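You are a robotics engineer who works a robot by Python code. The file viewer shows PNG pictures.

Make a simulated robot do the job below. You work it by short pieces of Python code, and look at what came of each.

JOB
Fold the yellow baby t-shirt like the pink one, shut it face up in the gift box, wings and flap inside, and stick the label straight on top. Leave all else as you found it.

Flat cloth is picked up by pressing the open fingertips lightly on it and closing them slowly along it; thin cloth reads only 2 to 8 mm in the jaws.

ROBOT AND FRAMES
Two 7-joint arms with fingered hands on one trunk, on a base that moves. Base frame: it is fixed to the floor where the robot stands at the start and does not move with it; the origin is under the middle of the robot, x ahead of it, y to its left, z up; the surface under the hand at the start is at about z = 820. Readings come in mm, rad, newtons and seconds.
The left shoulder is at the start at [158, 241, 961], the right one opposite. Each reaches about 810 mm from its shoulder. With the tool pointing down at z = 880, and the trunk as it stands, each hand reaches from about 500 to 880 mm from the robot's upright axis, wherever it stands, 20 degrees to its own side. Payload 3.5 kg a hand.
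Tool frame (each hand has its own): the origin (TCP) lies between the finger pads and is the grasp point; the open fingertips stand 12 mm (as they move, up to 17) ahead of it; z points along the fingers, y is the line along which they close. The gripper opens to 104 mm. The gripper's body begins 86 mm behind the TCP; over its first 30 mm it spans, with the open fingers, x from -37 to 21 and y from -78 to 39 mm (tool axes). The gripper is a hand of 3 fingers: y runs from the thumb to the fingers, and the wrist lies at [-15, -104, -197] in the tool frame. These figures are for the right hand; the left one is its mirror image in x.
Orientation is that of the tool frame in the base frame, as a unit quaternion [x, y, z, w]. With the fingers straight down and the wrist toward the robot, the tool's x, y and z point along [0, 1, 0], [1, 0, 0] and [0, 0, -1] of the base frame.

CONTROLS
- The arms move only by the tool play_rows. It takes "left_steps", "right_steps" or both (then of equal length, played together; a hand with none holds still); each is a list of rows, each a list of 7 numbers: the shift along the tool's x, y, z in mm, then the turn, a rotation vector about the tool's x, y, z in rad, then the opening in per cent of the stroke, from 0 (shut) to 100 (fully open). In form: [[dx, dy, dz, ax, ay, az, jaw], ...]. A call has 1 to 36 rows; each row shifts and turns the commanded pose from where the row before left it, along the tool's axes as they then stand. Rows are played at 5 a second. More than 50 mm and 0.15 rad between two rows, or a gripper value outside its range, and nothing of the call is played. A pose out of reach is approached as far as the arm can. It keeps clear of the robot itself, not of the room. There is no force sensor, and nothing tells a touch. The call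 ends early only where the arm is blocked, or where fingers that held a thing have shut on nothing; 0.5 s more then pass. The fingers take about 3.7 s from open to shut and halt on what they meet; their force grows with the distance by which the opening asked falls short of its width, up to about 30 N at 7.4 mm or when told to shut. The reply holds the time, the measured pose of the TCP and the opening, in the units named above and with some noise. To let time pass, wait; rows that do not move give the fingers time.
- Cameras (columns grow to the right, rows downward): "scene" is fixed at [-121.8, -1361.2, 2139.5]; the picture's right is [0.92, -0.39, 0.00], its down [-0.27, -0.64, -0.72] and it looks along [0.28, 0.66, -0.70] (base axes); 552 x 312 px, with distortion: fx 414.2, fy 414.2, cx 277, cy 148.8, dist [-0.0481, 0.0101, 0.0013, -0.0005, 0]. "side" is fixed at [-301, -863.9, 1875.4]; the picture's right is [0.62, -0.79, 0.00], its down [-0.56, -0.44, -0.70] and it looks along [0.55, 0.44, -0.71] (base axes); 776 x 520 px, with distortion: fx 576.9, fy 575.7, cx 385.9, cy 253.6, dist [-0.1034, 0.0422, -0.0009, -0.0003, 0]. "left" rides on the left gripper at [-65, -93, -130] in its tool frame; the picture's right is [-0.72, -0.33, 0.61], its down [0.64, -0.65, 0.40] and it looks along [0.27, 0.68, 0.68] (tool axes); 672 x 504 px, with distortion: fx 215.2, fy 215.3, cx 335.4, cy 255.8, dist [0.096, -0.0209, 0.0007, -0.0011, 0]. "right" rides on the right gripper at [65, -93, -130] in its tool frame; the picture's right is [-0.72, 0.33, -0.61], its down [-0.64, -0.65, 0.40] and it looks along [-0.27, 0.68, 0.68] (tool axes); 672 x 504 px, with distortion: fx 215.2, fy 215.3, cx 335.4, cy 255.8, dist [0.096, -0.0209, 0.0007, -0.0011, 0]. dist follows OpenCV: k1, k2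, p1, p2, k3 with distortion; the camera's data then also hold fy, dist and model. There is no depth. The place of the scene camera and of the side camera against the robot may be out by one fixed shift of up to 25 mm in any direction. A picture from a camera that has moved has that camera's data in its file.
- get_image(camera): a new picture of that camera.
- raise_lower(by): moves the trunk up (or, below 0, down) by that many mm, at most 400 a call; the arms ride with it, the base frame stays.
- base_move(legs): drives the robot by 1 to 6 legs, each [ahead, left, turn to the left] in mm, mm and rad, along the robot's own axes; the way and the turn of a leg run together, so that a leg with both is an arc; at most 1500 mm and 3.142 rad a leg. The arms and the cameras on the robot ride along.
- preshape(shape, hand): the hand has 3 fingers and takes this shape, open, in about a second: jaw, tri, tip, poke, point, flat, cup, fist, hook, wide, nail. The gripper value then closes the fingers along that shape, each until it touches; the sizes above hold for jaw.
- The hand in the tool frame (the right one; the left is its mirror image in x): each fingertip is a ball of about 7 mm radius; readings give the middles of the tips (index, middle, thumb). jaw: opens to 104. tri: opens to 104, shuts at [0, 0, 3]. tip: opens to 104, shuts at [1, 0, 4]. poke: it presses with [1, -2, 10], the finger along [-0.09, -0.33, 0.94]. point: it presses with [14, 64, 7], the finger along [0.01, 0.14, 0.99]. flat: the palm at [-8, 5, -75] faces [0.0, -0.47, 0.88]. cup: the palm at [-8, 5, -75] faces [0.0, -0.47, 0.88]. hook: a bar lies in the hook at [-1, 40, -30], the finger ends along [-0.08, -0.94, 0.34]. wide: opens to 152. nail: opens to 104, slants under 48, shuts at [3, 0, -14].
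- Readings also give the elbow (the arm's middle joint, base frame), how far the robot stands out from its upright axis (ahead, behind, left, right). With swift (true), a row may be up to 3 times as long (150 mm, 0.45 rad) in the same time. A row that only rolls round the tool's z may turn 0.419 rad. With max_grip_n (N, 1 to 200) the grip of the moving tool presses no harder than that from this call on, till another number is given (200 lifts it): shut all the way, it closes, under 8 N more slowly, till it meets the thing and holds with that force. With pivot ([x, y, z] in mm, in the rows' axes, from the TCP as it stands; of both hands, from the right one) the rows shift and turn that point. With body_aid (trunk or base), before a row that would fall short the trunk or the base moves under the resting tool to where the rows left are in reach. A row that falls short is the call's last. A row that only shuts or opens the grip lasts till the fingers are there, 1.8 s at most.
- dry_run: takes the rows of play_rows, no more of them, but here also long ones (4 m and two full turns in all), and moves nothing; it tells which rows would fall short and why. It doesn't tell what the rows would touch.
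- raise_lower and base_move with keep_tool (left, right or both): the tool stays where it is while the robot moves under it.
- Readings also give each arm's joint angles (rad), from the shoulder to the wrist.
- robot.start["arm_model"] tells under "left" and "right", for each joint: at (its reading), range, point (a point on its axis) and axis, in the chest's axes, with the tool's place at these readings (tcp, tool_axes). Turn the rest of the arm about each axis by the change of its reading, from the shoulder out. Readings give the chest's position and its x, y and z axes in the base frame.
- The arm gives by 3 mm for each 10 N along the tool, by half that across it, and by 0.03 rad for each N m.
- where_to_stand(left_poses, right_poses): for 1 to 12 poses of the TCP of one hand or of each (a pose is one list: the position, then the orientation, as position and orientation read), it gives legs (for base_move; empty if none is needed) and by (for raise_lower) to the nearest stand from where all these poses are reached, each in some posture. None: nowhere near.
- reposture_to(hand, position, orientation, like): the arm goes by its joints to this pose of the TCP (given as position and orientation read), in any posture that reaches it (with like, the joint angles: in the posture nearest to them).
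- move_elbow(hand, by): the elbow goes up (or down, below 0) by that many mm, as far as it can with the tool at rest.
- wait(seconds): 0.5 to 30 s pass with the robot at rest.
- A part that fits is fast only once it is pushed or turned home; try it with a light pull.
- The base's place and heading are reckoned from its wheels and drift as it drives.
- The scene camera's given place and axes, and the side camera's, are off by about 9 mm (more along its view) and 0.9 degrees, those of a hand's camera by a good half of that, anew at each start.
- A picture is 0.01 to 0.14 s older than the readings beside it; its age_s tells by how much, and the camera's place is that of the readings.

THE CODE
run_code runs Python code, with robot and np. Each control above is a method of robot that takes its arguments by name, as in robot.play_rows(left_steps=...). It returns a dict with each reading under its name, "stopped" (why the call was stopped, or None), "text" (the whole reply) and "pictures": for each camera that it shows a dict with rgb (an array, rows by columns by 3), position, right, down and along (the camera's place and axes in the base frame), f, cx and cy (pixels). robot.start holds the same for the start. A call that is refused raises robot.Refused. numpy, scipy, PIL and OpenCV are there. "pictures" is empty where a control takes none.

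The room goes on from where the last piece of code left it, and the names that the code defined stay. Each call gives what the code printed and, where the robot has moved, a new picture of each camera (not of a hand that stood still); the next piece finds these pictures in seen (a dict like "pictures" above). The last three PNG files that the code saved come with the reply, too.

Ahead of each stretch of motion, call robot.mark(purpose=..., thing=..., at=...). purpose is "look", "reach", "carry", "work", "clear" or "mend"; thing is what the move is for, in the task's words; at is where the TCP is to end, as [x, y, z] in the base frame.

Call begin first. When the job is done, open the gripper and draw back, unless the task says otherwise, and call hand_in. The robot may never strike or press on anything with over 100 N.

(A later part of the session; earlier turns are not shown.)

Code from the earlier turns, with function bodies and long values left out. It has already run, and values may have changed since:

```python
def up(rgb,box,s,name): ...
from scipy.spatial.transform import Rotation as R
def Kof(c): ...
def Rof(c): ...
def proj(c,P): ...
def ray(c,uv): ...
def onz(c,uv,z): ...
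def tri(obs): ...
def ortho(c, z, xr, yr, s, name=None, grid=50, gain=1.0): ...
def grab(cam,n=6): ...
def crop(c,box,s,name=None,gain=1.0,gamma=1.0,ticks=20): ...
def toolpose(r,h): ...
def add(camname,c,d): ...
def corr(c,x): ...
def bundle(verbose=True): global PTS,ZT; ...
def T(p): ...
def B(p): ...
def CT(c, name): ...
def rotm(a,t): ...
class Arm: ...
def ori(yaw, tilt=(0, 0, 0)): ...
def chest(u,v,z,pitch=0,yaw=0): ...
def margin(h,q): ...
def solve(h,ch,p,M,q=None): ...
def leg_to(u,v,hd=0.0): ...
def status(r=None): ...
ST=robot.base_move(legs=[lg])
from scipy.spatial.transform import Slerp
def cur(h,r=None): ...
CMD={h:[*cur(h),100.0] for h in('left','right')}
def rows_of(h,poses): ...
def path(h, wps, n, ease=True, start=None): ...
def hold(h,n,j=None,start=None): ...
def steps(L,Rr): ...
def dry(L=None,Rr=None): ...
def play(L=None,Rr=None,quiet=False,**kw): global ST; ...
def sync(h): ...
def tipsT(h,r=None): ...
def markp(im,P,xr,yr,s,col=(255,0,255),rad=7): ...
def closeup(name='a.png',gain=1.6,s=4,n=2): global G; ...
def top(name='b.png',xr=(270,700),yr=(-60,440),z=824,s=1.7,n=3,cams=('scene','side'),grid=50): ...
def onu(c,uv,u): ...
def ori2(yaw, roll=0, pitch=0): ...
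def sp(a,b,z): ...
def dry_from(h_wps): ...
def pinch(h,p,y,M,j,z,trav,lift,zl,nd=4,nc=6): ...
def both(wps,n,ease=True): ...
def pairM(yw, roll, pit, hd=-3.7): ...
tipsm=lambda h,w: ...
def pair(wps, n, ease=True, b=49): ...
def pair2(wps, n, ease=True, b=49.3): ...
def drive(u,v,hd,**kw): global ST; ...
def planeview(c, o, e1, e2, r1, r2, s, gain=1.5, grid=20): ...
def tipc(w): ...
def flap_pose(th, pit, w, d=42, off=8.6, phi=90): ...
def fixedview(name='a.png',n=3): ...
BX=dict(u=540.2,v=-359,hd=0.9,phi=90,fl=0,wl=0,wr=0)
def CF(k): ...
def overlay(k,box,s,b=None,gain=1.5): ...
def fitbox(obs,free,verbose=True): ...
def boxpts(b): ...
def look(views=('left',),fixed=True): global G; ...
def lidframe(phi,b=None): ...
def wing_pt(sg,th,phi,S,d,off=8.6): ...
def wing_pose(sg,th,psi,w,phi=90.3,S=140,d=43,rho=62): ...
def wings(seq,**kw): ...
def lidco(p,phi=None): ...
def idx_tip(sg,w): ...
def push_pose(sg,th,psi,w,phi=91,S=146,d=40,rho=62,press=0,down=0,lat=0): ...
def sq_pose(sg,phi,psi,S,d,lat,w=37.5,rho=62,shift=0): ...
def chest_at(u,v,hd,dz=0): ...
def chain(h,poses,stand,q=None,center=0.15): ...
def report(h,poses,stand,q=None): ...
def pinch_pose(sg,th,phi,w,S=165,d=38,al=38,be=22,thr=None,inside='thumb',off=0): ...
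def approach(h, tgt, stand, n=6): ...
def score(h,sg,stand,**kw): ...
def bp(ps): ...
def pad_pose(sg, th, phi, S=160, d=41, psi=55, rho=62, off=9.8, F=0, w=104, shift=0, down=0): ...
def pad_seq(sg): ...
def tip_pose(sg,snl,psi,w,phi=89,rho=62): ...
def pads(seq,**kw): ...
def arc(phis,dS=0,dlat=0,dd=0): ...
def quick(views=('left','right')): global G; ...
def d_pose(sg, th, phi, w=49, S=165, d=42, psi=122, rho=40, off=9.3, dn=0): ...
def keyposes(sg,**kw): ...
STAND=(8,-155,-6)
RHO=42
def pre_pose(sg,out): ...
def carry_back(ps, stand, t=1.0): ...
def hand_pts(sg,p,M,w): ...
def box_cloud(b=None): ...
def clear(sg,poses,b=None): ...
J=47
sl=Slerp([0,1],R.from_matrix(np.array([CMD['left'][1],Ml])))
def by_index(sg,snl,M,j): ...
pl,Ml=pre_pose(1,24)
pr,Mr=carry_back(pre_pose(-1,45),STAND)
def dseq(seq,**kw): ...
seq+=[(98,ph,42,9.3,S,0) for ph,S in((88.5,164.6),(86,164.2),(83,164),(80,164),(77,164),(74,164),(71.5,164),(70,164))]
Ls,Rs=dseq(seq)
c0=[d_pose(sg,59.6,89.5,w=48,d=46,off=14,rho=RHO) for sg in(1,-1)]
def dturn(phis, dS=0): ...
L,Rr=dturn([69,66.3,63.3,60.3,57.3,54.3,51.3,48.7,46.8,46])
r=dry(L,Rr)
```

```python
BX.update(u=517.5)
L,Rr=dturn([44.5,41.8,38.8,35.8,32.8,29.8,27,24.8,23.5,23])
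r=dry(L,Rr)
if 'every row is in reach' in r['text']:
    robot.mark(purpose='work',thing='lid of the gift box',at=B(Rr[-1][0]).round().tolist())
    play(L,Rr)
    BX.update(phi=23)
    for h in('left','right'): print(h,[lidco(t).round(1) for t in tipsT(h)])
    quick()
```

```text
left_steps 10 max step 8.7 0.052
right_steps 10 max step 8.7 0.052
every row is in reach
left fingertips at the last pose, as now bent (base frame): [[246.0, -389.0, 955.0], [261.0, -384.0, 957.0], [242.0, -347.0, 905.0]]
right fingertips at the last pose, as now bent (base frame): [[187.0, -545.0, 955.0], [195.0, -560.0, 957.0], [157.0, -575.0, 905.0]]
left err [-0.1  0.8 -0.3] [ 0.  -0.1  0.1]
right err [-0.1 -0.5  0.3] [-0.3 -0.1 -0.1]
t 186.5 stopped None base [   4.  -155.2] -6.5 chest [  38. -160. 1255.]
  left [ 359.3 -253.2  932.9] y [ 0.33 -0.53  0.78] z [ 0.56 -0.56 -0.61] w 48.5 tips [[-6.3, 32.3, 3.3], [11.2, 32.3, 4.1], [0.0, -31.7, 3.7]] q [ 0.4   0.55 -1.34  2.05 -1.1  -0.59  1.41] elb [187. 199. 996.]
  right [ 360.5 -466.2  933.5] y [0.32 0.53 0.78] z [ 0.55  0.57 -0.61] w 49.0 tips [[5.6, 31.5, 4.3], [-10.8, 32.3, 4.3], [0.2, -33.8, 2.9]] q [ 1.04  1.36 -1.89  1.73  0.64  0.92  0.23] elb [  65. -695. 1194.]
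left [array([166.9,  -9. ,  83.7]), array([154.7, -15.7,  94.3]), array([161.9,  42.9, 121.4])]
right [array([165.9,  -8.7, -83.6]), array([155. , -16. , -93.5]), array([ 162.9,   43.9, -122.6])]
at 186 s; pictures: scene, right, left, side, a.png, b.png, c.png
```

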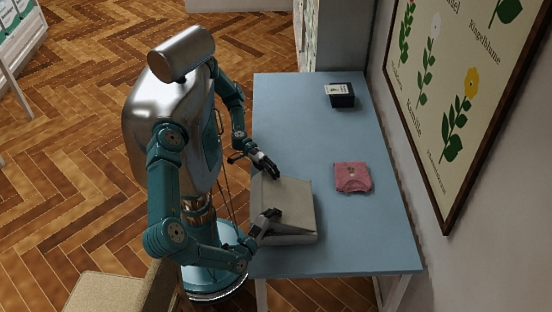

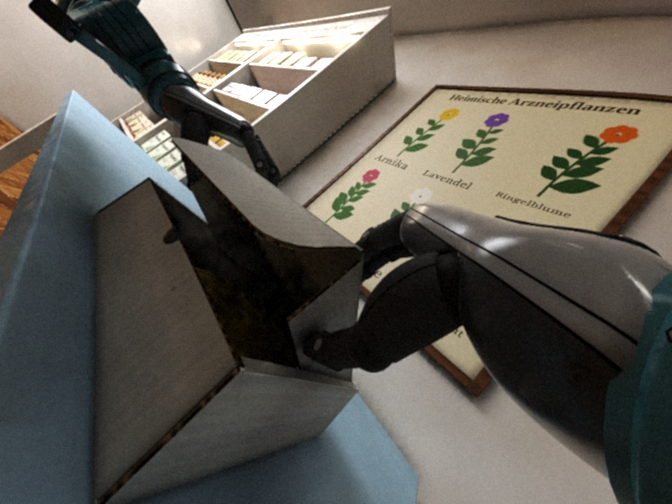

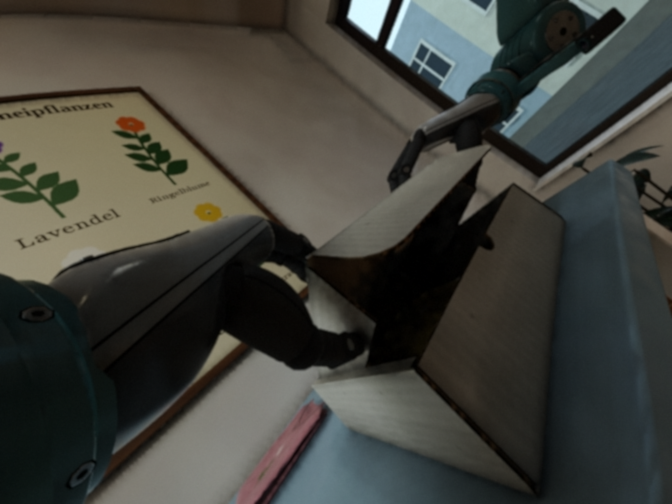

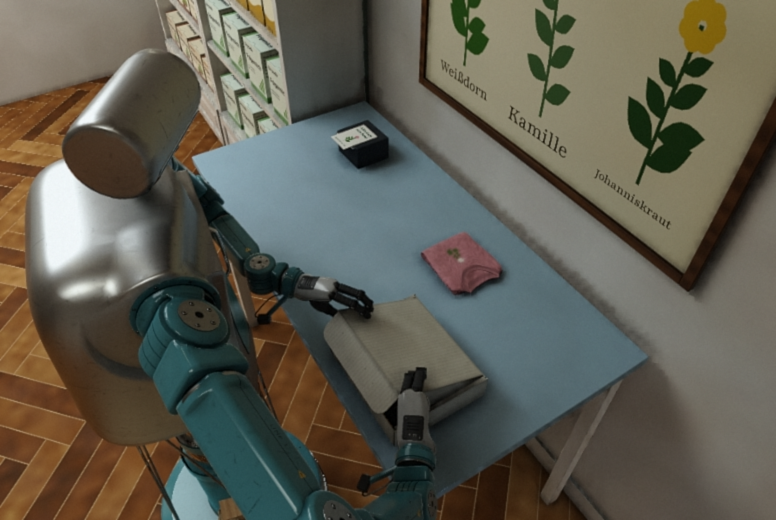

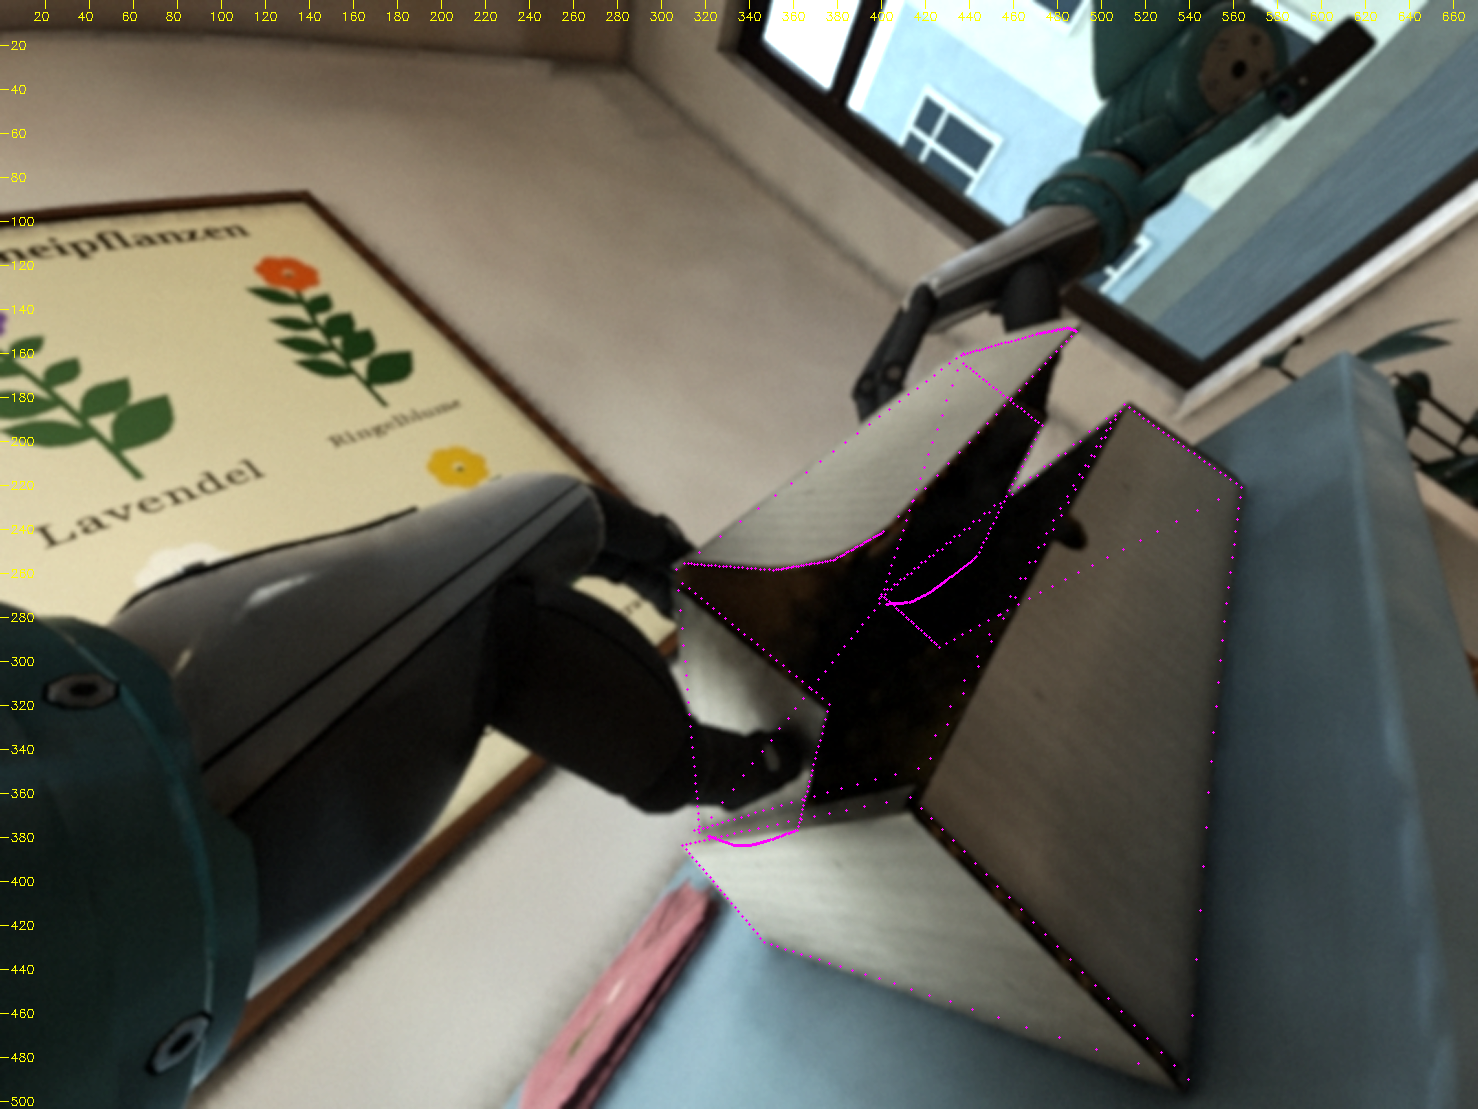

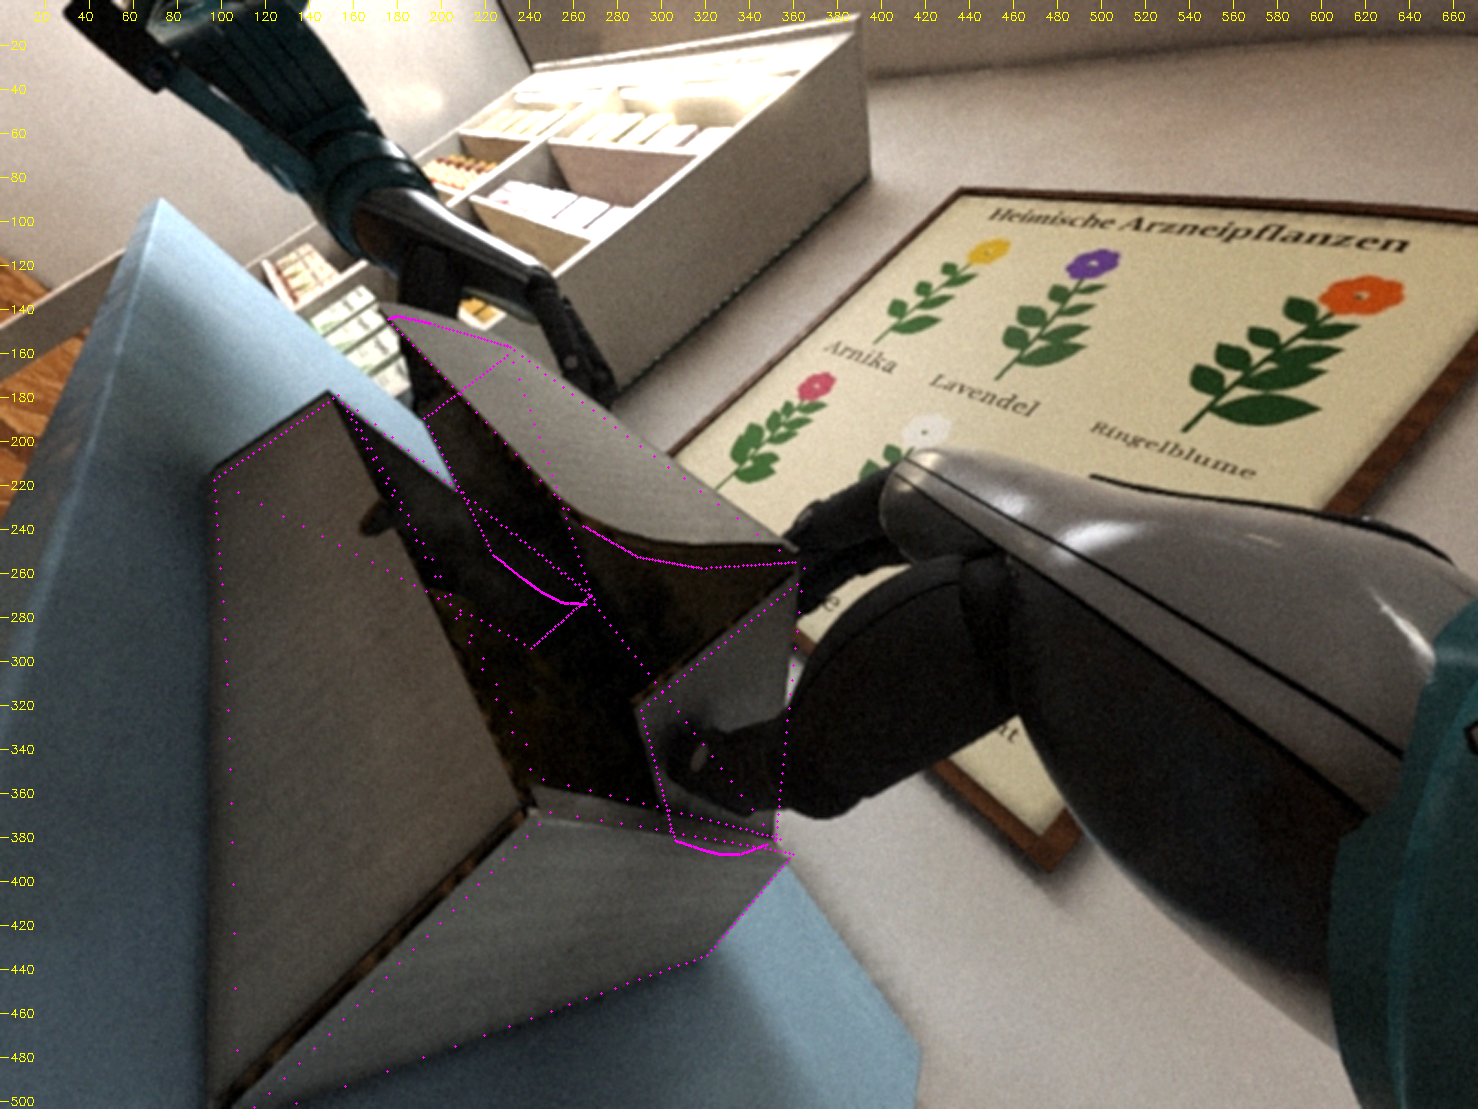

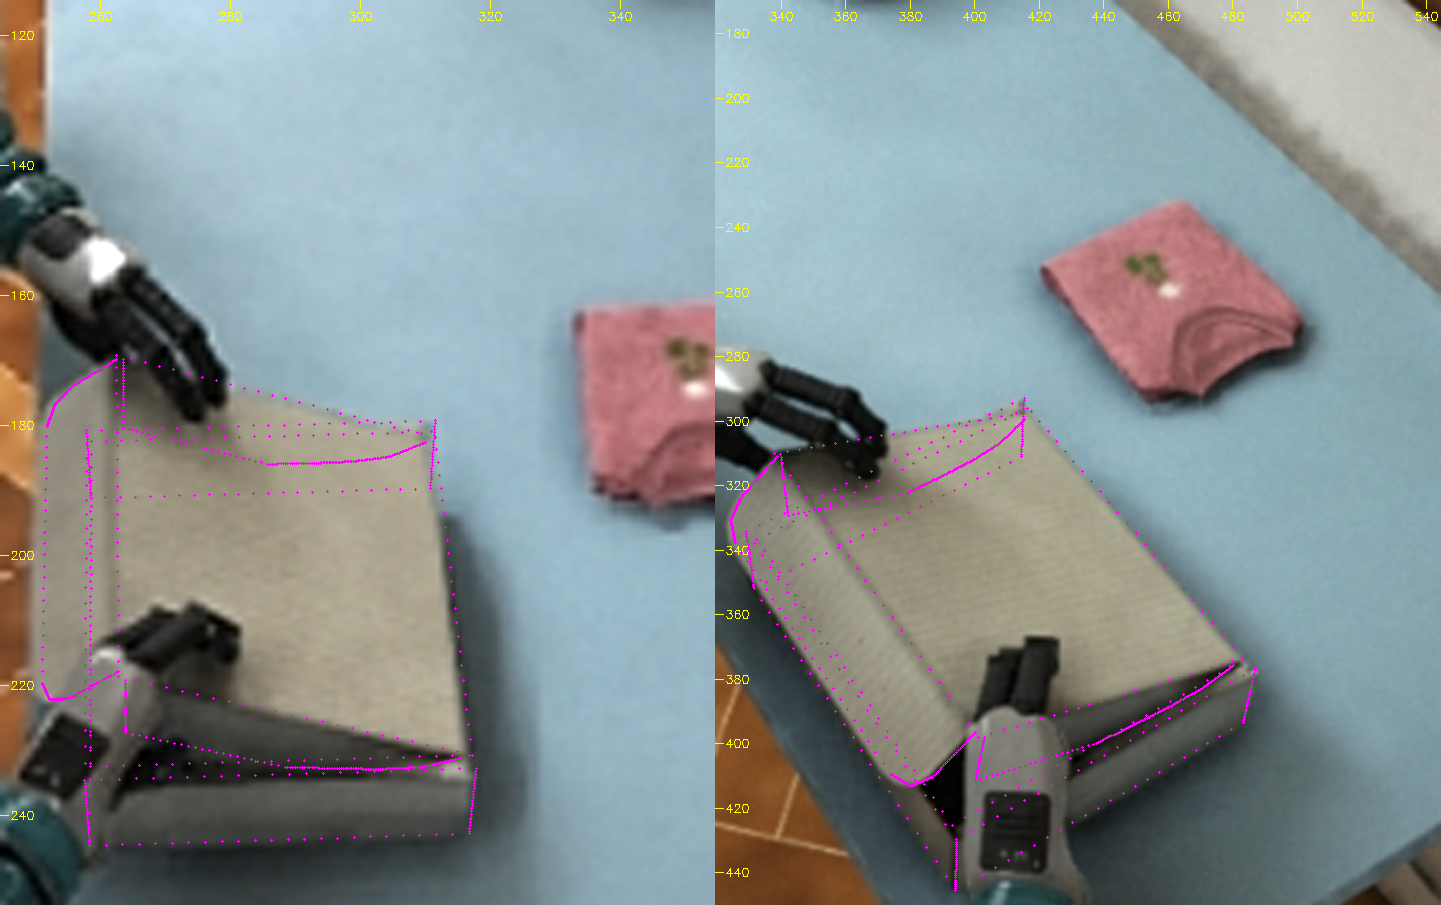

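```python
BX.update(u=517.0,wl=93,wr=93)
WF=56; ROLL=25; LAT=-6
def flap_hand(st,phi,nt=32,lat=LAT,w=WF,roll=ROLL,lift=0):
    # thumb ball at (st,nt) in the lid's frame, lowest finger ball on the lid's top
    H,s,n,y,Rb=lidframe(phi); th=np.array([0,-(w/2+7.5),3]); fs=np.array([[6,w/2+7.5,3.8],[-11,w/2+7.5,4.1]])
    Mf=lambda p: Rb@ori2(0,roll,p-phi)
    from scipy.optimize import brentq
    p=brentq(lambda p:nt+max((Mf(p)@(f-th))@n for f in fs)+8.5,5,80); M=Mf(p)
    return H+st*s+(nt-lift)*n+lat*y-M@th,M
def by_thumb(sg,snl,M,j,phi=None):
    H,s,n,y,Rb=lidframe(phi or BX['phi']); return (H+snl[0]*s+snl[1]*n+snl[2]*y-M@np.array([0,-(j*1.04/2+7.5),3]),M,j)
JF=WF/1.04
pe,Me=flap_hand(243,23)
sl=Slerp([0,1],R.from_matrix(np.array([CMD['right'][1],Me]))); m=lambda t: sl(t).as_matrix()
Rr=path('right',[(*by_thumb(-1,(174,33,-142),m(.05),JF),.18),(*by_thumb(-1,(222,22,-150),m(.35),JF),.38),(*by_thumb(-1,(262,18,-115),m(.7),JF),.56),(*by_thumb(-1,(258,20,-45),m(.95),JF),.78),(pe,Me,JF,1)],17)
print('right clear',clear(-1,Rr)); print([lidco(pe+Me@np.array(t)).round(1) for t in([6,35.5,3.8],[-11,35.5,4],[0,-35.5,3])],Me.round(2))
Mb=lidframe(0)[4]@R.from_euler('y',-18,degrees=True).as_matrix()@ori2(-94,0,0); print(Mb.round(2))
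pb=np.array([541.5,BX['v']+10,871])
sl2=Slerp([0,1],R.from_matrix(np.array([CMD['left'][1],Mb]))); m2=lambda t: sl2(t).as_matrix()
L=path('left',[([372,-234,958],m2(.08),J,.16),([440,-245,982],m2(.45),J,.38),([530,-318,950],m2(.9),J,.66),([549,-345,900],Mb,J,.85),(pb,Mb,J,1)],17)
print('left clear',clear(1,L))
dry(None,Rr); dry(L,None)
dry_from({'right':[(pe,Me,JF)]+[(*flap_hand(st,ph),JF) for st,ph in((237,22),(208,21),(208,13),(226,6),(228,0))]})
```

```text
right clear [10. 15. 20. 26. 30. 34. 35. 32. 36. 33. 30. 25. 21. 18. 14. 11.  8.]
[array([189.1, -14.3,  -0.2]), array([184.5,  -8.6, -15.5]), array([243.,  32.,  -6.])] [[-0.12  0.96  0.25]
 [ 0.91  0.01  0.42]
 [ 0.41  0.28 -0.87]]
[[ 0.95 -0.06  0.31]
 [-0.06 -1.    0.  ]
 [ 0.31 -0.02 -0.95]]
left clear [12. 20. 25. 27. 29. 40. 51. 57. 62. 65. 58. 43. 30. 25. 20. 15. 10.]
right_steps 17 max step 23.2 0.145
right hand would fall short: row 12, 13, 14 (row 12: joint 4 at its end (1 is at the shoulder); short by 17.0 mm and 0.052 rad; the last pose is in reach with the trunk moved by 50.0 mm; with body_aid the robot looks for a place from which the rows are in reach)
right fingertips at the last pose, as now bent (base frame): [[195.0, -460.0, 968.0], [191.0, -475.0, 961.0], [135.0, -443.0, 948.0]]
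left_steps 17 max step 36.6 0.127
every row is in reach
left fingertips at the last pose, as now bent (base frame): [[364.0, -546.0, 865.0], [379.0, -553.0, 870.0], [396.0, -490.0, 869.0]]
right hand would fall short: row 1, 2 (row 1: joint 4 at its end (1 is at the shoulder); short by 13.0 mm and 0.105 rad; another posture of the arm reaches the last pose; with body_aid the robot looks for a place from which the rows are in reach)
right fingertips at the last pose, as now bent (base frame): [[190.0, -458.0, 894.0], [189.0, -474.0, 888.0], [142.0, -446.0, 852.0]]
at 186 s; pictures: scene, side
```

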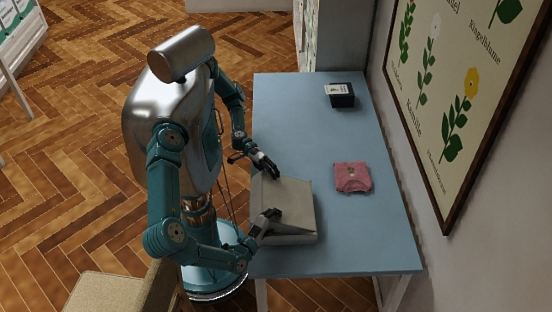

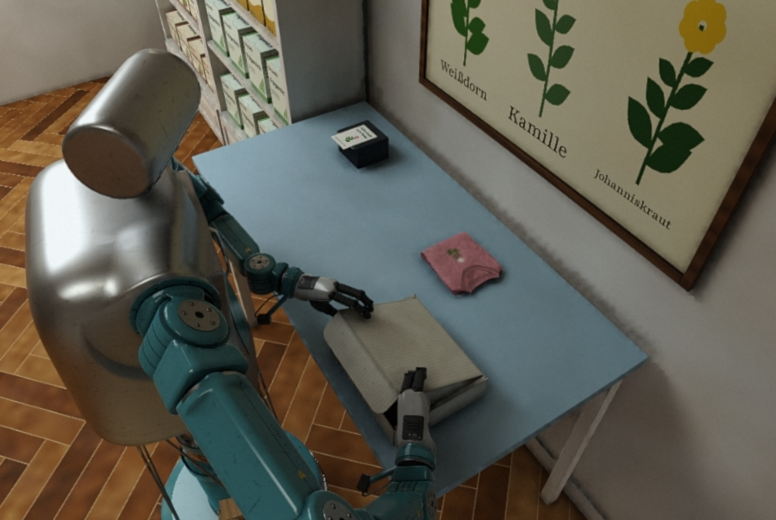

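```python
from scipy.optimize import brentq
YAW=18; ROLL=38; LAT=-16
def flap_hand(st,phi,nt=32,lat=None,w=WF,lift=0):
    H,s,n,y,Rb=lidframe(phi); th=np.array([0,-(w/2+7.5),3]); fs=np.array([[6,w/2+7.5,3.8],[-11,w/2+7.5,4.1]])
    Mf=lambda p: R.from_rotvec(-y*np.radians(p-phi)).as_matrix()@Rb@ori2(YAW,ROLL,0)
    p=brentq(lambda p:nt+max((Mf(p)@(f-th))@n for f in fs)+8.5,5,80); M=Mf(p)
    return H+st*s+(nt-lift)*n+(LAT if lat is None else lat)*y-M@th,M
pe,Me=flap_hand(243,23)
sl=Slerp([0,1],R.from_matrix(np.array([CMD['right'][1],Me])))
Rr=path('right',[(*by_thumb(-1,(174,33,-142),m(.05),JF),.18),(*by_thumb(-1,(222,24,-148),m(.35),JF),.39),(*by_thumb(-1,(259,21,-115),m(.7),JF),.58),(*by_thumb(-1,(256,23,-52),m(.95),JF),.8),(pe,Me,JF,1)],16)
print('right clear',clear(-1,Rr)); print([lidco(pe+Me@np.array(t)).round(1) for t in([6,35.5,3.8],[-11,35.5,4],[0,-35.5,3])],Me.round(2))
pb=np.array([541.5,BX['v']+2,871])
L=path('left',[([372,-234,958],m2(.08),J,.16),([440,-245,982],m2(.45),J,.38),([530,-322,950],m2(.9),J,.66),([549,-352,900],Mb,J,.85),(pb,Mb,J,1)],17)
print('left clear',clear(1,L))
dry(None,Rr); dry(L,None)
dry_from({'right':[(pe,Me,JF)]+[(*flap_hand(st,ph),JF) for st,ph in((237,22),(208,21),(208,13),(226,6),(228,0))]})
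RF,LBK=Rr,L
```

```text
right clear [11. 16. 21. 27. 30. 33. 32. 29. 31. 28. 24. 20. 17. 14. 11.  9.]
[array([195.5, -13.8,  10.9]), array([185.4,  -8.6,  -1.7]), array([243.,  32., -16.])] [[-0.43  0.9   0.06]
 [ 0.75  0.31  0.59]
 [ 0.51  0.3  -0.81]]
left clear [12. 20. 25. 27. 29. 40. 51. 57. 62. 65. 58. 43. 31. 25. 20. 14.  9.]
right_steps 16 max step 22.9 0.124
every row is in reach
right fingertips at the last pose, as now bent (base frame): [[193.0, -448.0, 970.0], [195.0, -462.0, 961.0], [131.0, -452.0, 948.0]]
left_steps 17 max step 37.4 0.127
every row is in reach
left fingertips at the last pose, as now bent (base frame): [[361.0, -554.0, 865.0], [376.0, -560.0, 870.0], [393.0, -498.0, 869.0]]
every row is in reach
right fingertips at the last pose, as now bent (base frame): [[188.0, -446.0, 893.0], [193.0, -462.0, 888.0], [138.0, -454.0, 852.0]]
at 186 s; pictures: scene, side
```

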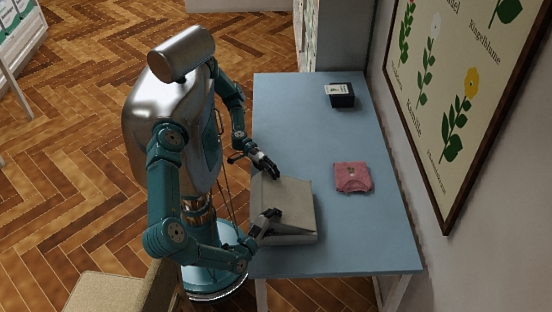

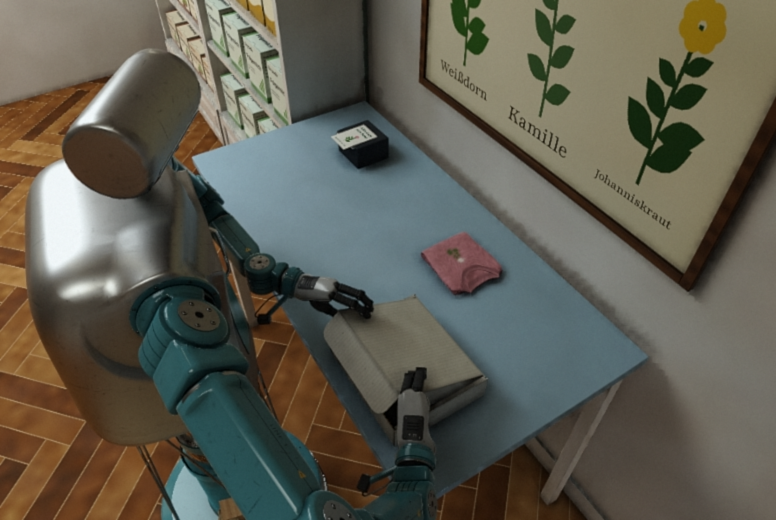

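```python
p,M,j=CMD['left']; yv=lidframe(23)[3]
L=[(p+yv*min(4,2*(i+1)),M,j) for i in range(len(RF))]
r=dry(L,RF)
if 'every row is in reach' in r['text']:
    robot.mark(purpose='reach',thing='flap of the gift box',at=B(RF[-1][0]).round().tolist())
    play(L,RF)
    BX.update(wl=90,wr=90)
    for h in('left','right'): print(h,[lidco(t).round(1) for t in tipsT(h)])
    quick()
```

```text
left_steps 16 max step 2.0 0.0
right_steps 16 max step 22.9 0.124
every row is in reach
left fingertips at the last pose, as now bent (base frame): [[246.0, -386.0, 955.0], [262.0, -380.0, 957.0], [244.0, -344.0, 906.0]]
right fingertips at the last pose, as now bent (base frame): [[193.0, -448.0, 970.0], [195.0, -462.0, 961.0], [131.0, -452.0, 948.0]]
left err [ 0.1  0.6 -0.1] [ 0.  -0.1  0.1]
right err [0.7 0.3 0.1] [-0.2 -0.3 -0.2]
t 190.0 stopped None base [   4.  -155.2] -6.5 chest [  38. -159. 1255.]
  left [ 359.6 -249.3  933.1] y [ 0.33 -0.53  0.78] z [ 0.56 -0.56 -0.61] w 48.7 tips [[-5.3, 31.0, 4.3], [11.2, 32.3, 4.1], [0.1, -32.6, 2.7]] q [ 0.4   0.56 -1.33  2.06 -1.1  -0.59  1.42] elb [186. 203. 997.]
  right [ 313.4 -366.5  960.6] y [0.9  0.31 0.3 ] z [ 0.07  0.58 -0.81] w 55.4 tips [[5.2, 34.5, 3.9], [-11.7, 34.9, 4.1], [0.1, -36.1, 3.1]] q [ 0.88  1.48 -1.52  2.34  0.11 -0.07  1.5 ] elb [  40. -701. 1214.]
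left [array([164.9,  -8.4,  88.3]), array([154.1, -16.2,  98.1]), array([162. ,  42.8, 126.3])]
right [array([195.2, -13.3,  10.3]), array([184.9,  -8.4,  -2.2]), array([242.8,  32.2, -15.7])]
at 190 s; pictures: scene, right, left, side, a.png, b.png, c.png
```

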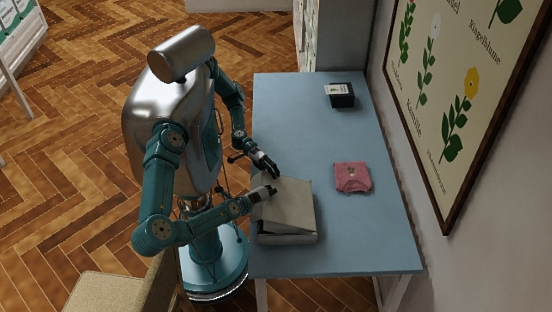

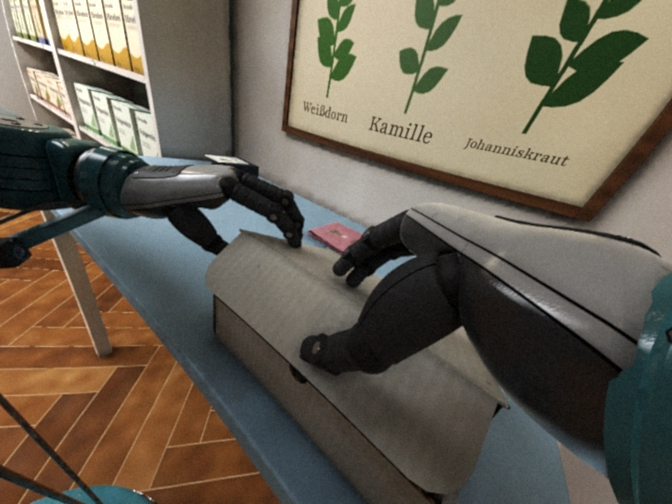

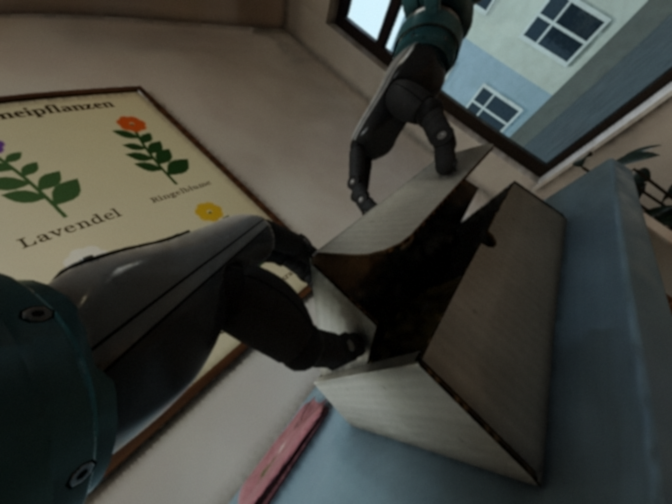

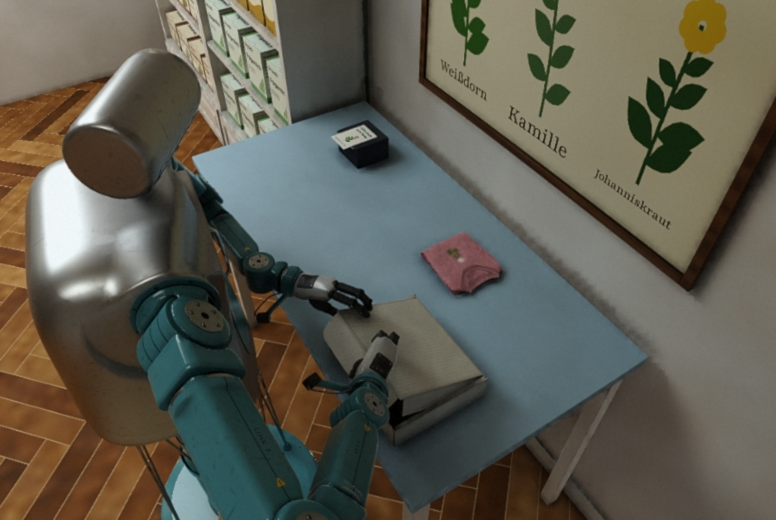

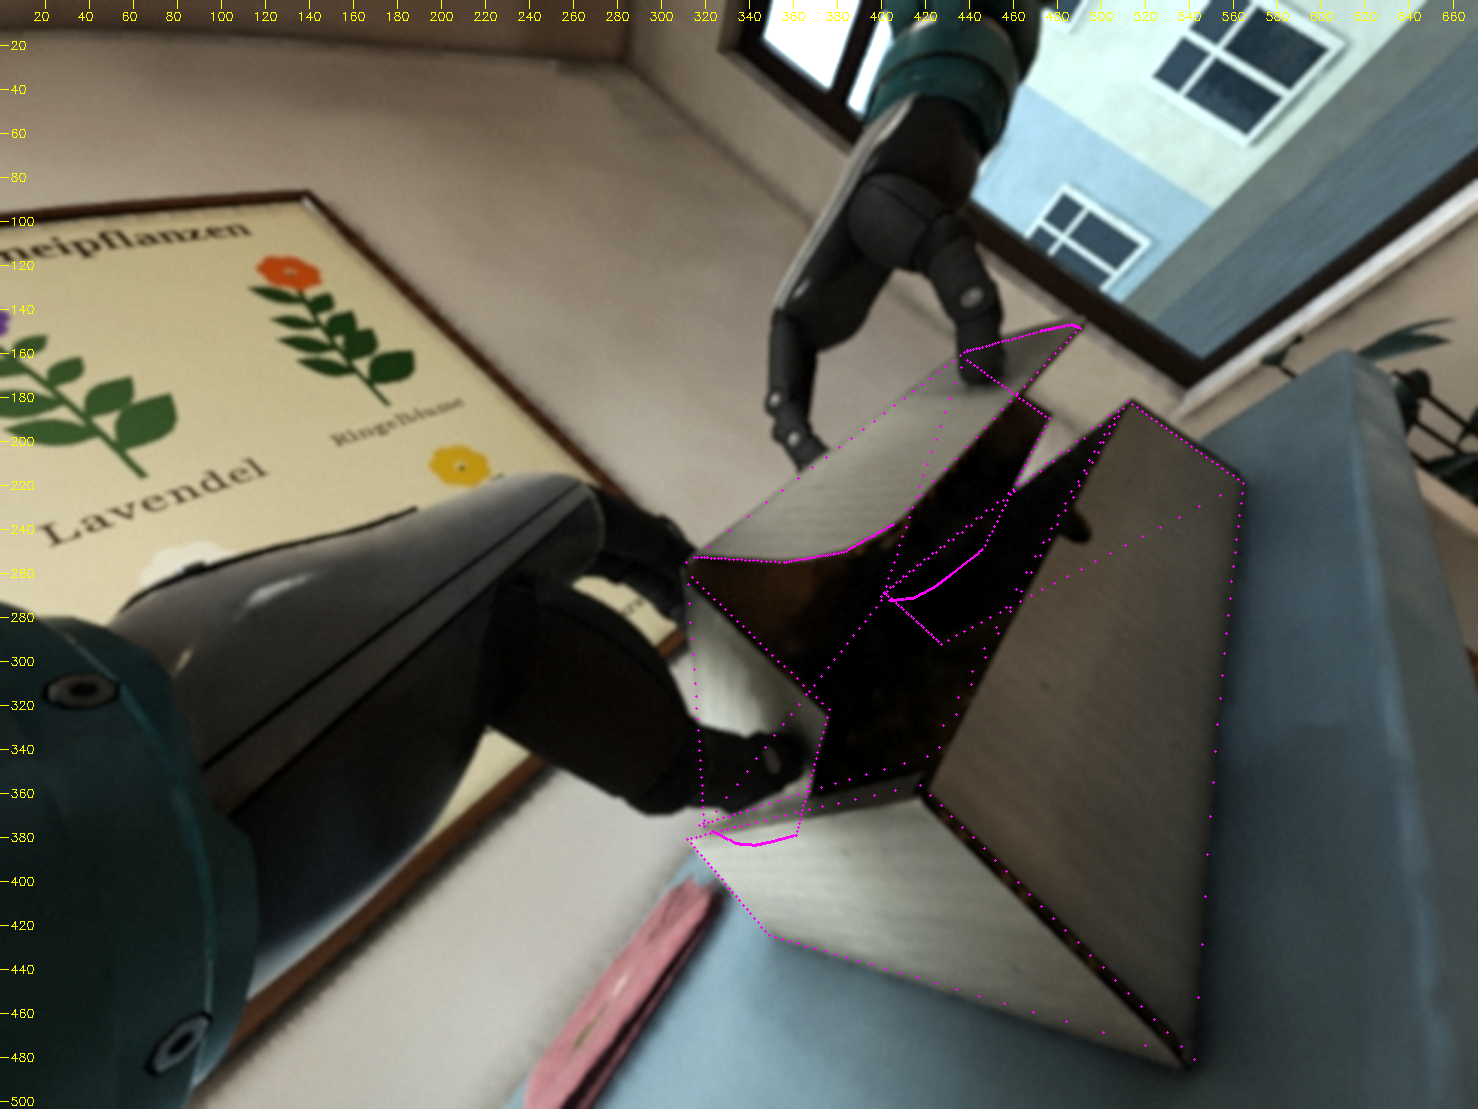

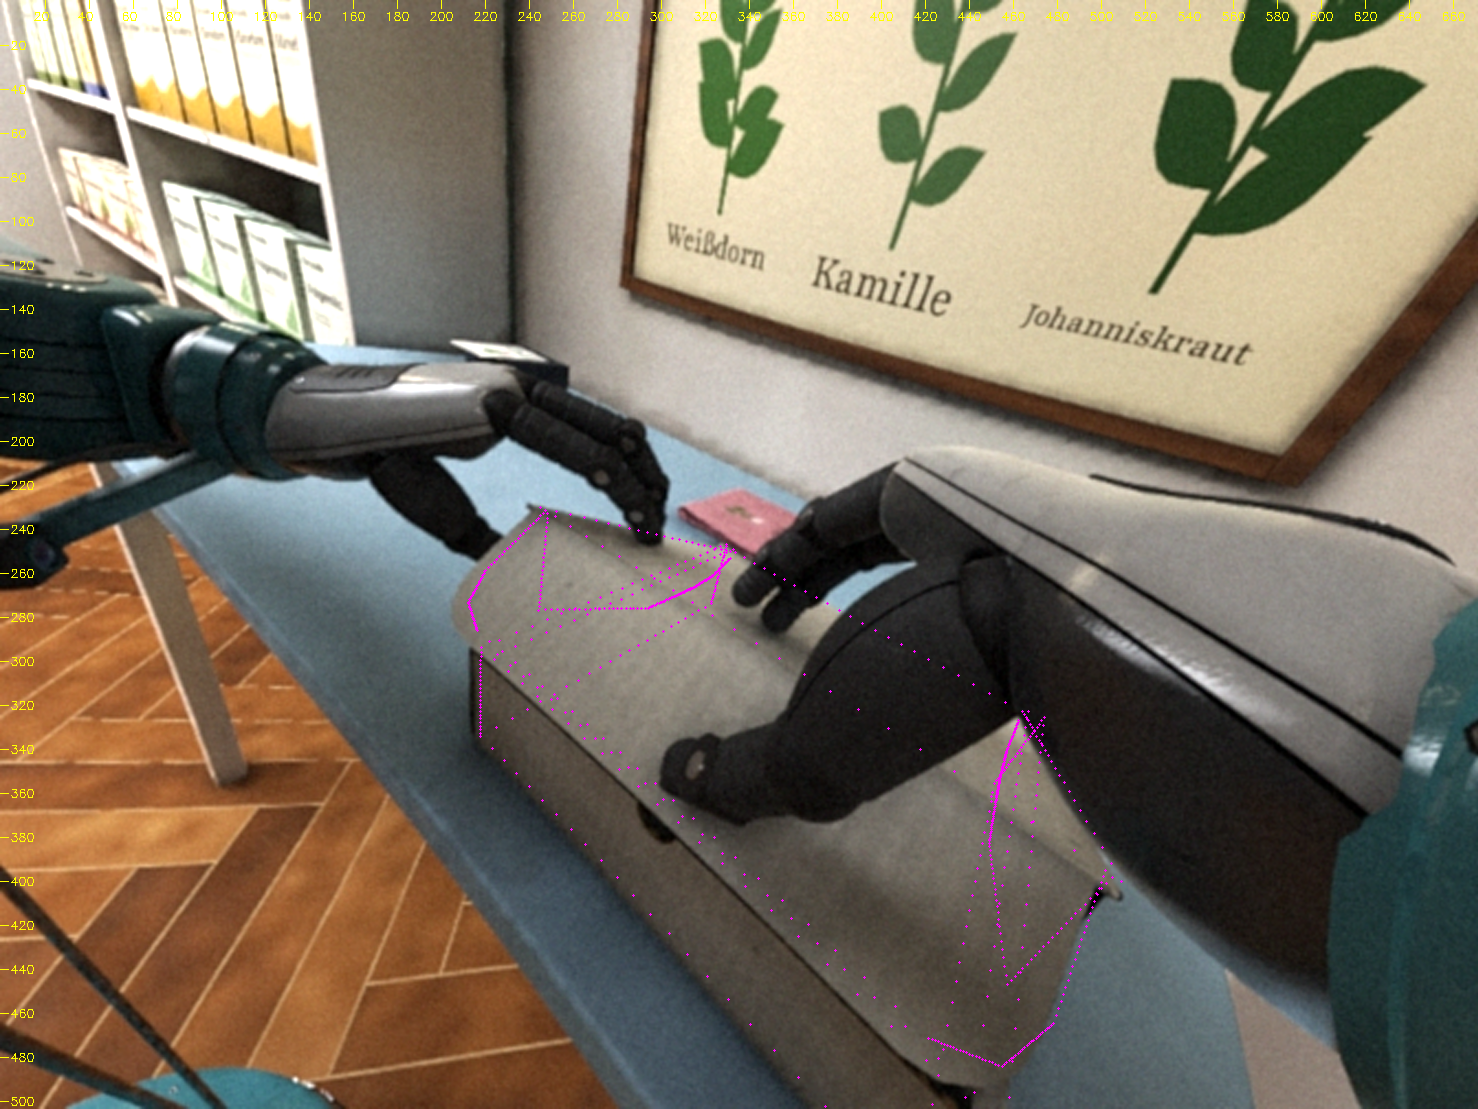

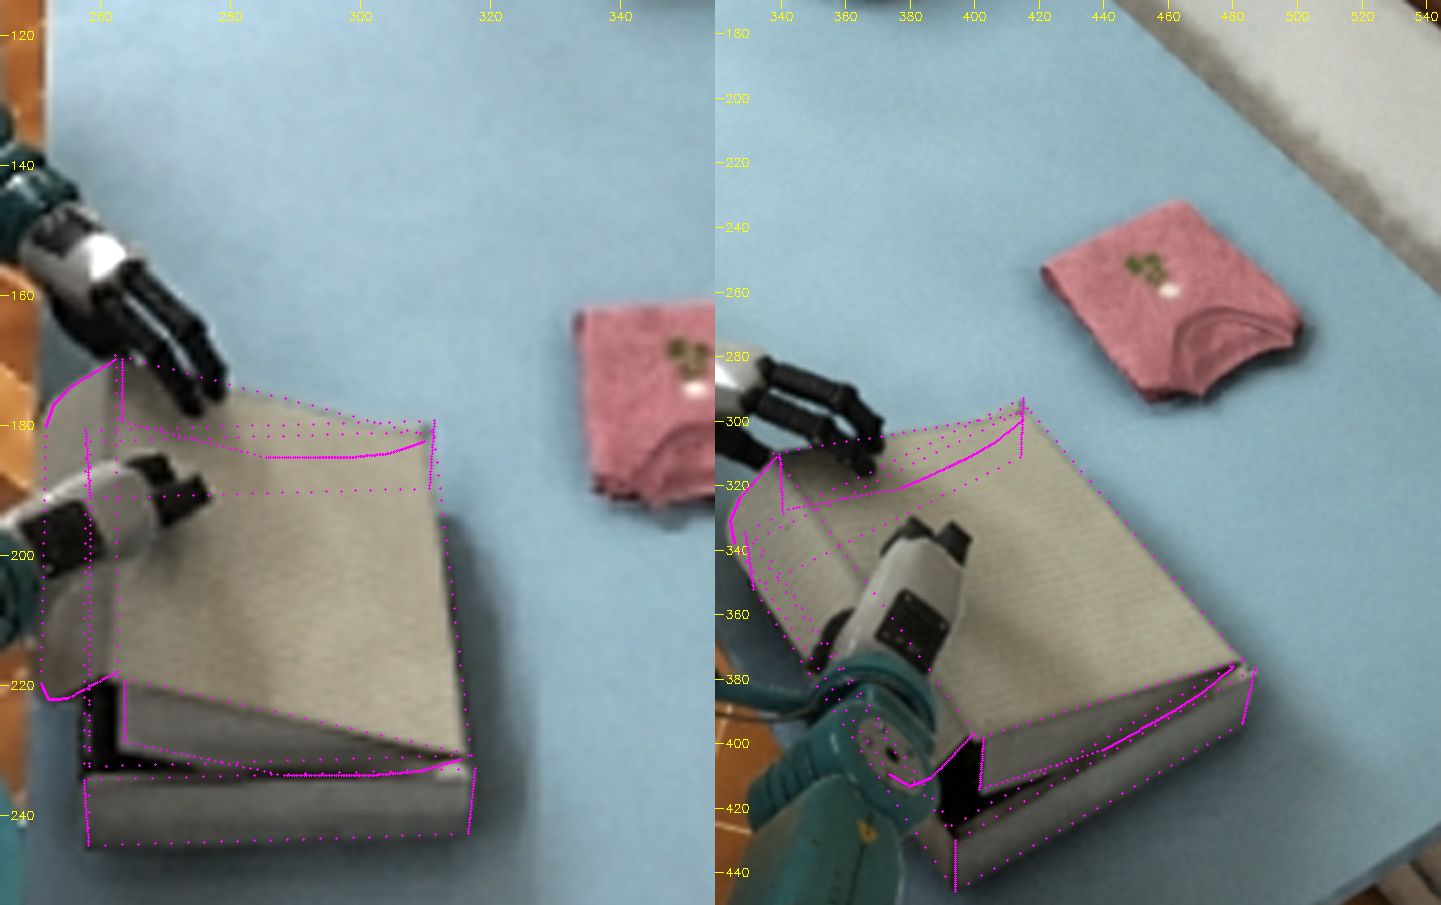

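```python
pb=np.array([542.5,BX['v']+2,871])
sl2=Slerp([0,1],R.from_matrix(np.array([CMD['left'][1],Mb])))
L=path('left',[([372,-232,958],m2(.08),J,.16),([440,-243,982],m2(.45),J,.38),([530,-322,950],m2(.9),J,.66),([549,-352,900],Mb,J,.85),(pb,Mb,J,1)],17)
print(clear(1,L))
r=dry(L,None)
if 'every row is in reach' in r['text']:
    robot.mark(purpose='reach',thing='back wall of the gift box',at=B(pb).round().tolist())
    play(L,None,quiet=True)
    Rr=[(*flap_hand(st,ph),JF) for st,ph in((240,22.8),(235,22.4),(229,22),(223,21.6),(217,21.3),(212,21.1),(209,21),(207.5,21))]
    r=dry(None,Rr)
    if 'every row is in reach' in r['text'] and not ST['stopped']:
        robot.mark(purpose='work',thing='flap of the gift box',at=B(Rr[-1][0]).round().tolist())
        play(None,Rr)
        BX.update(phi=21,fl=106)
        for h in('left','right'): print(h,[lidco(t).round(1) for t in tipsT(h)])
        quick()
```

```text
[14. 21. 26. 29. 31. 41. 52. 57. 62. 65. 58. 43. 31. 25. 20. 15. 10.]
left_steps 17 max step 37.8 0.127
every row is in reach
left fingertips at the last pose, as now bent (base frame): [[363.0, -553.0, 864.0], [377.0, -561.0, 870.0], [394.0, -497.0, 868.0]]
right_steps 8 max step 6.2 0.007
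every row is in reach
right fingertips at the last pose, as now bent (base frame): [[224.0, -459.0, 952.0], [226.0, -474.0, 944.0], [157.0, -462.0, 926.0]]
right err [-0.8  0.5  0.5] [0.1 0.3 0. ]
t 197.0 stopped None base [   4.  -155.2] -6.5 chest [  37. -159. 1256.]
  left [ 543.4 -356.6  871.1] y [-0.06 -1.   -0.02] z [ 0.31  0.   -0.95] w 48.5 tips [[-5.3, 31.0, 4.3], [11.2, 32.3, 4.1], [-0.4, -32.2, 3.3]] q [ 1.25 -0.2  -1.53  0.67  1.45 -0.67 -0.85] elb [ 339.  -40. 1140.]
  right [ 342.5 -366.2  941.1] y [0.89 0.31 0.33] z [ 0.09  0.59 -0.8 ] w 55.9 tips [[6.5, 32.4, 3.2], [-10.8, 33.5, 4.1], [1.8, -39.7, 3.3]] q [ 0.84  1.37 -1.47  2.21  0.09 -0.03  1.5 ] elb [  60. -695. 1192.]
left [array([-25.6,   8.7, -28.3]), array([-38.2,  -1.7, -30.7]), array([-32. ,   2.1,  34.4])]
right [array([163.6, -12.5,  10.4]), array([152.2,  -7.3,  -1.6]), array([212.5,  34. , -15.3])]
at 197 s; pictures: scene, right, left, side, a.png, b.png, c.png
```

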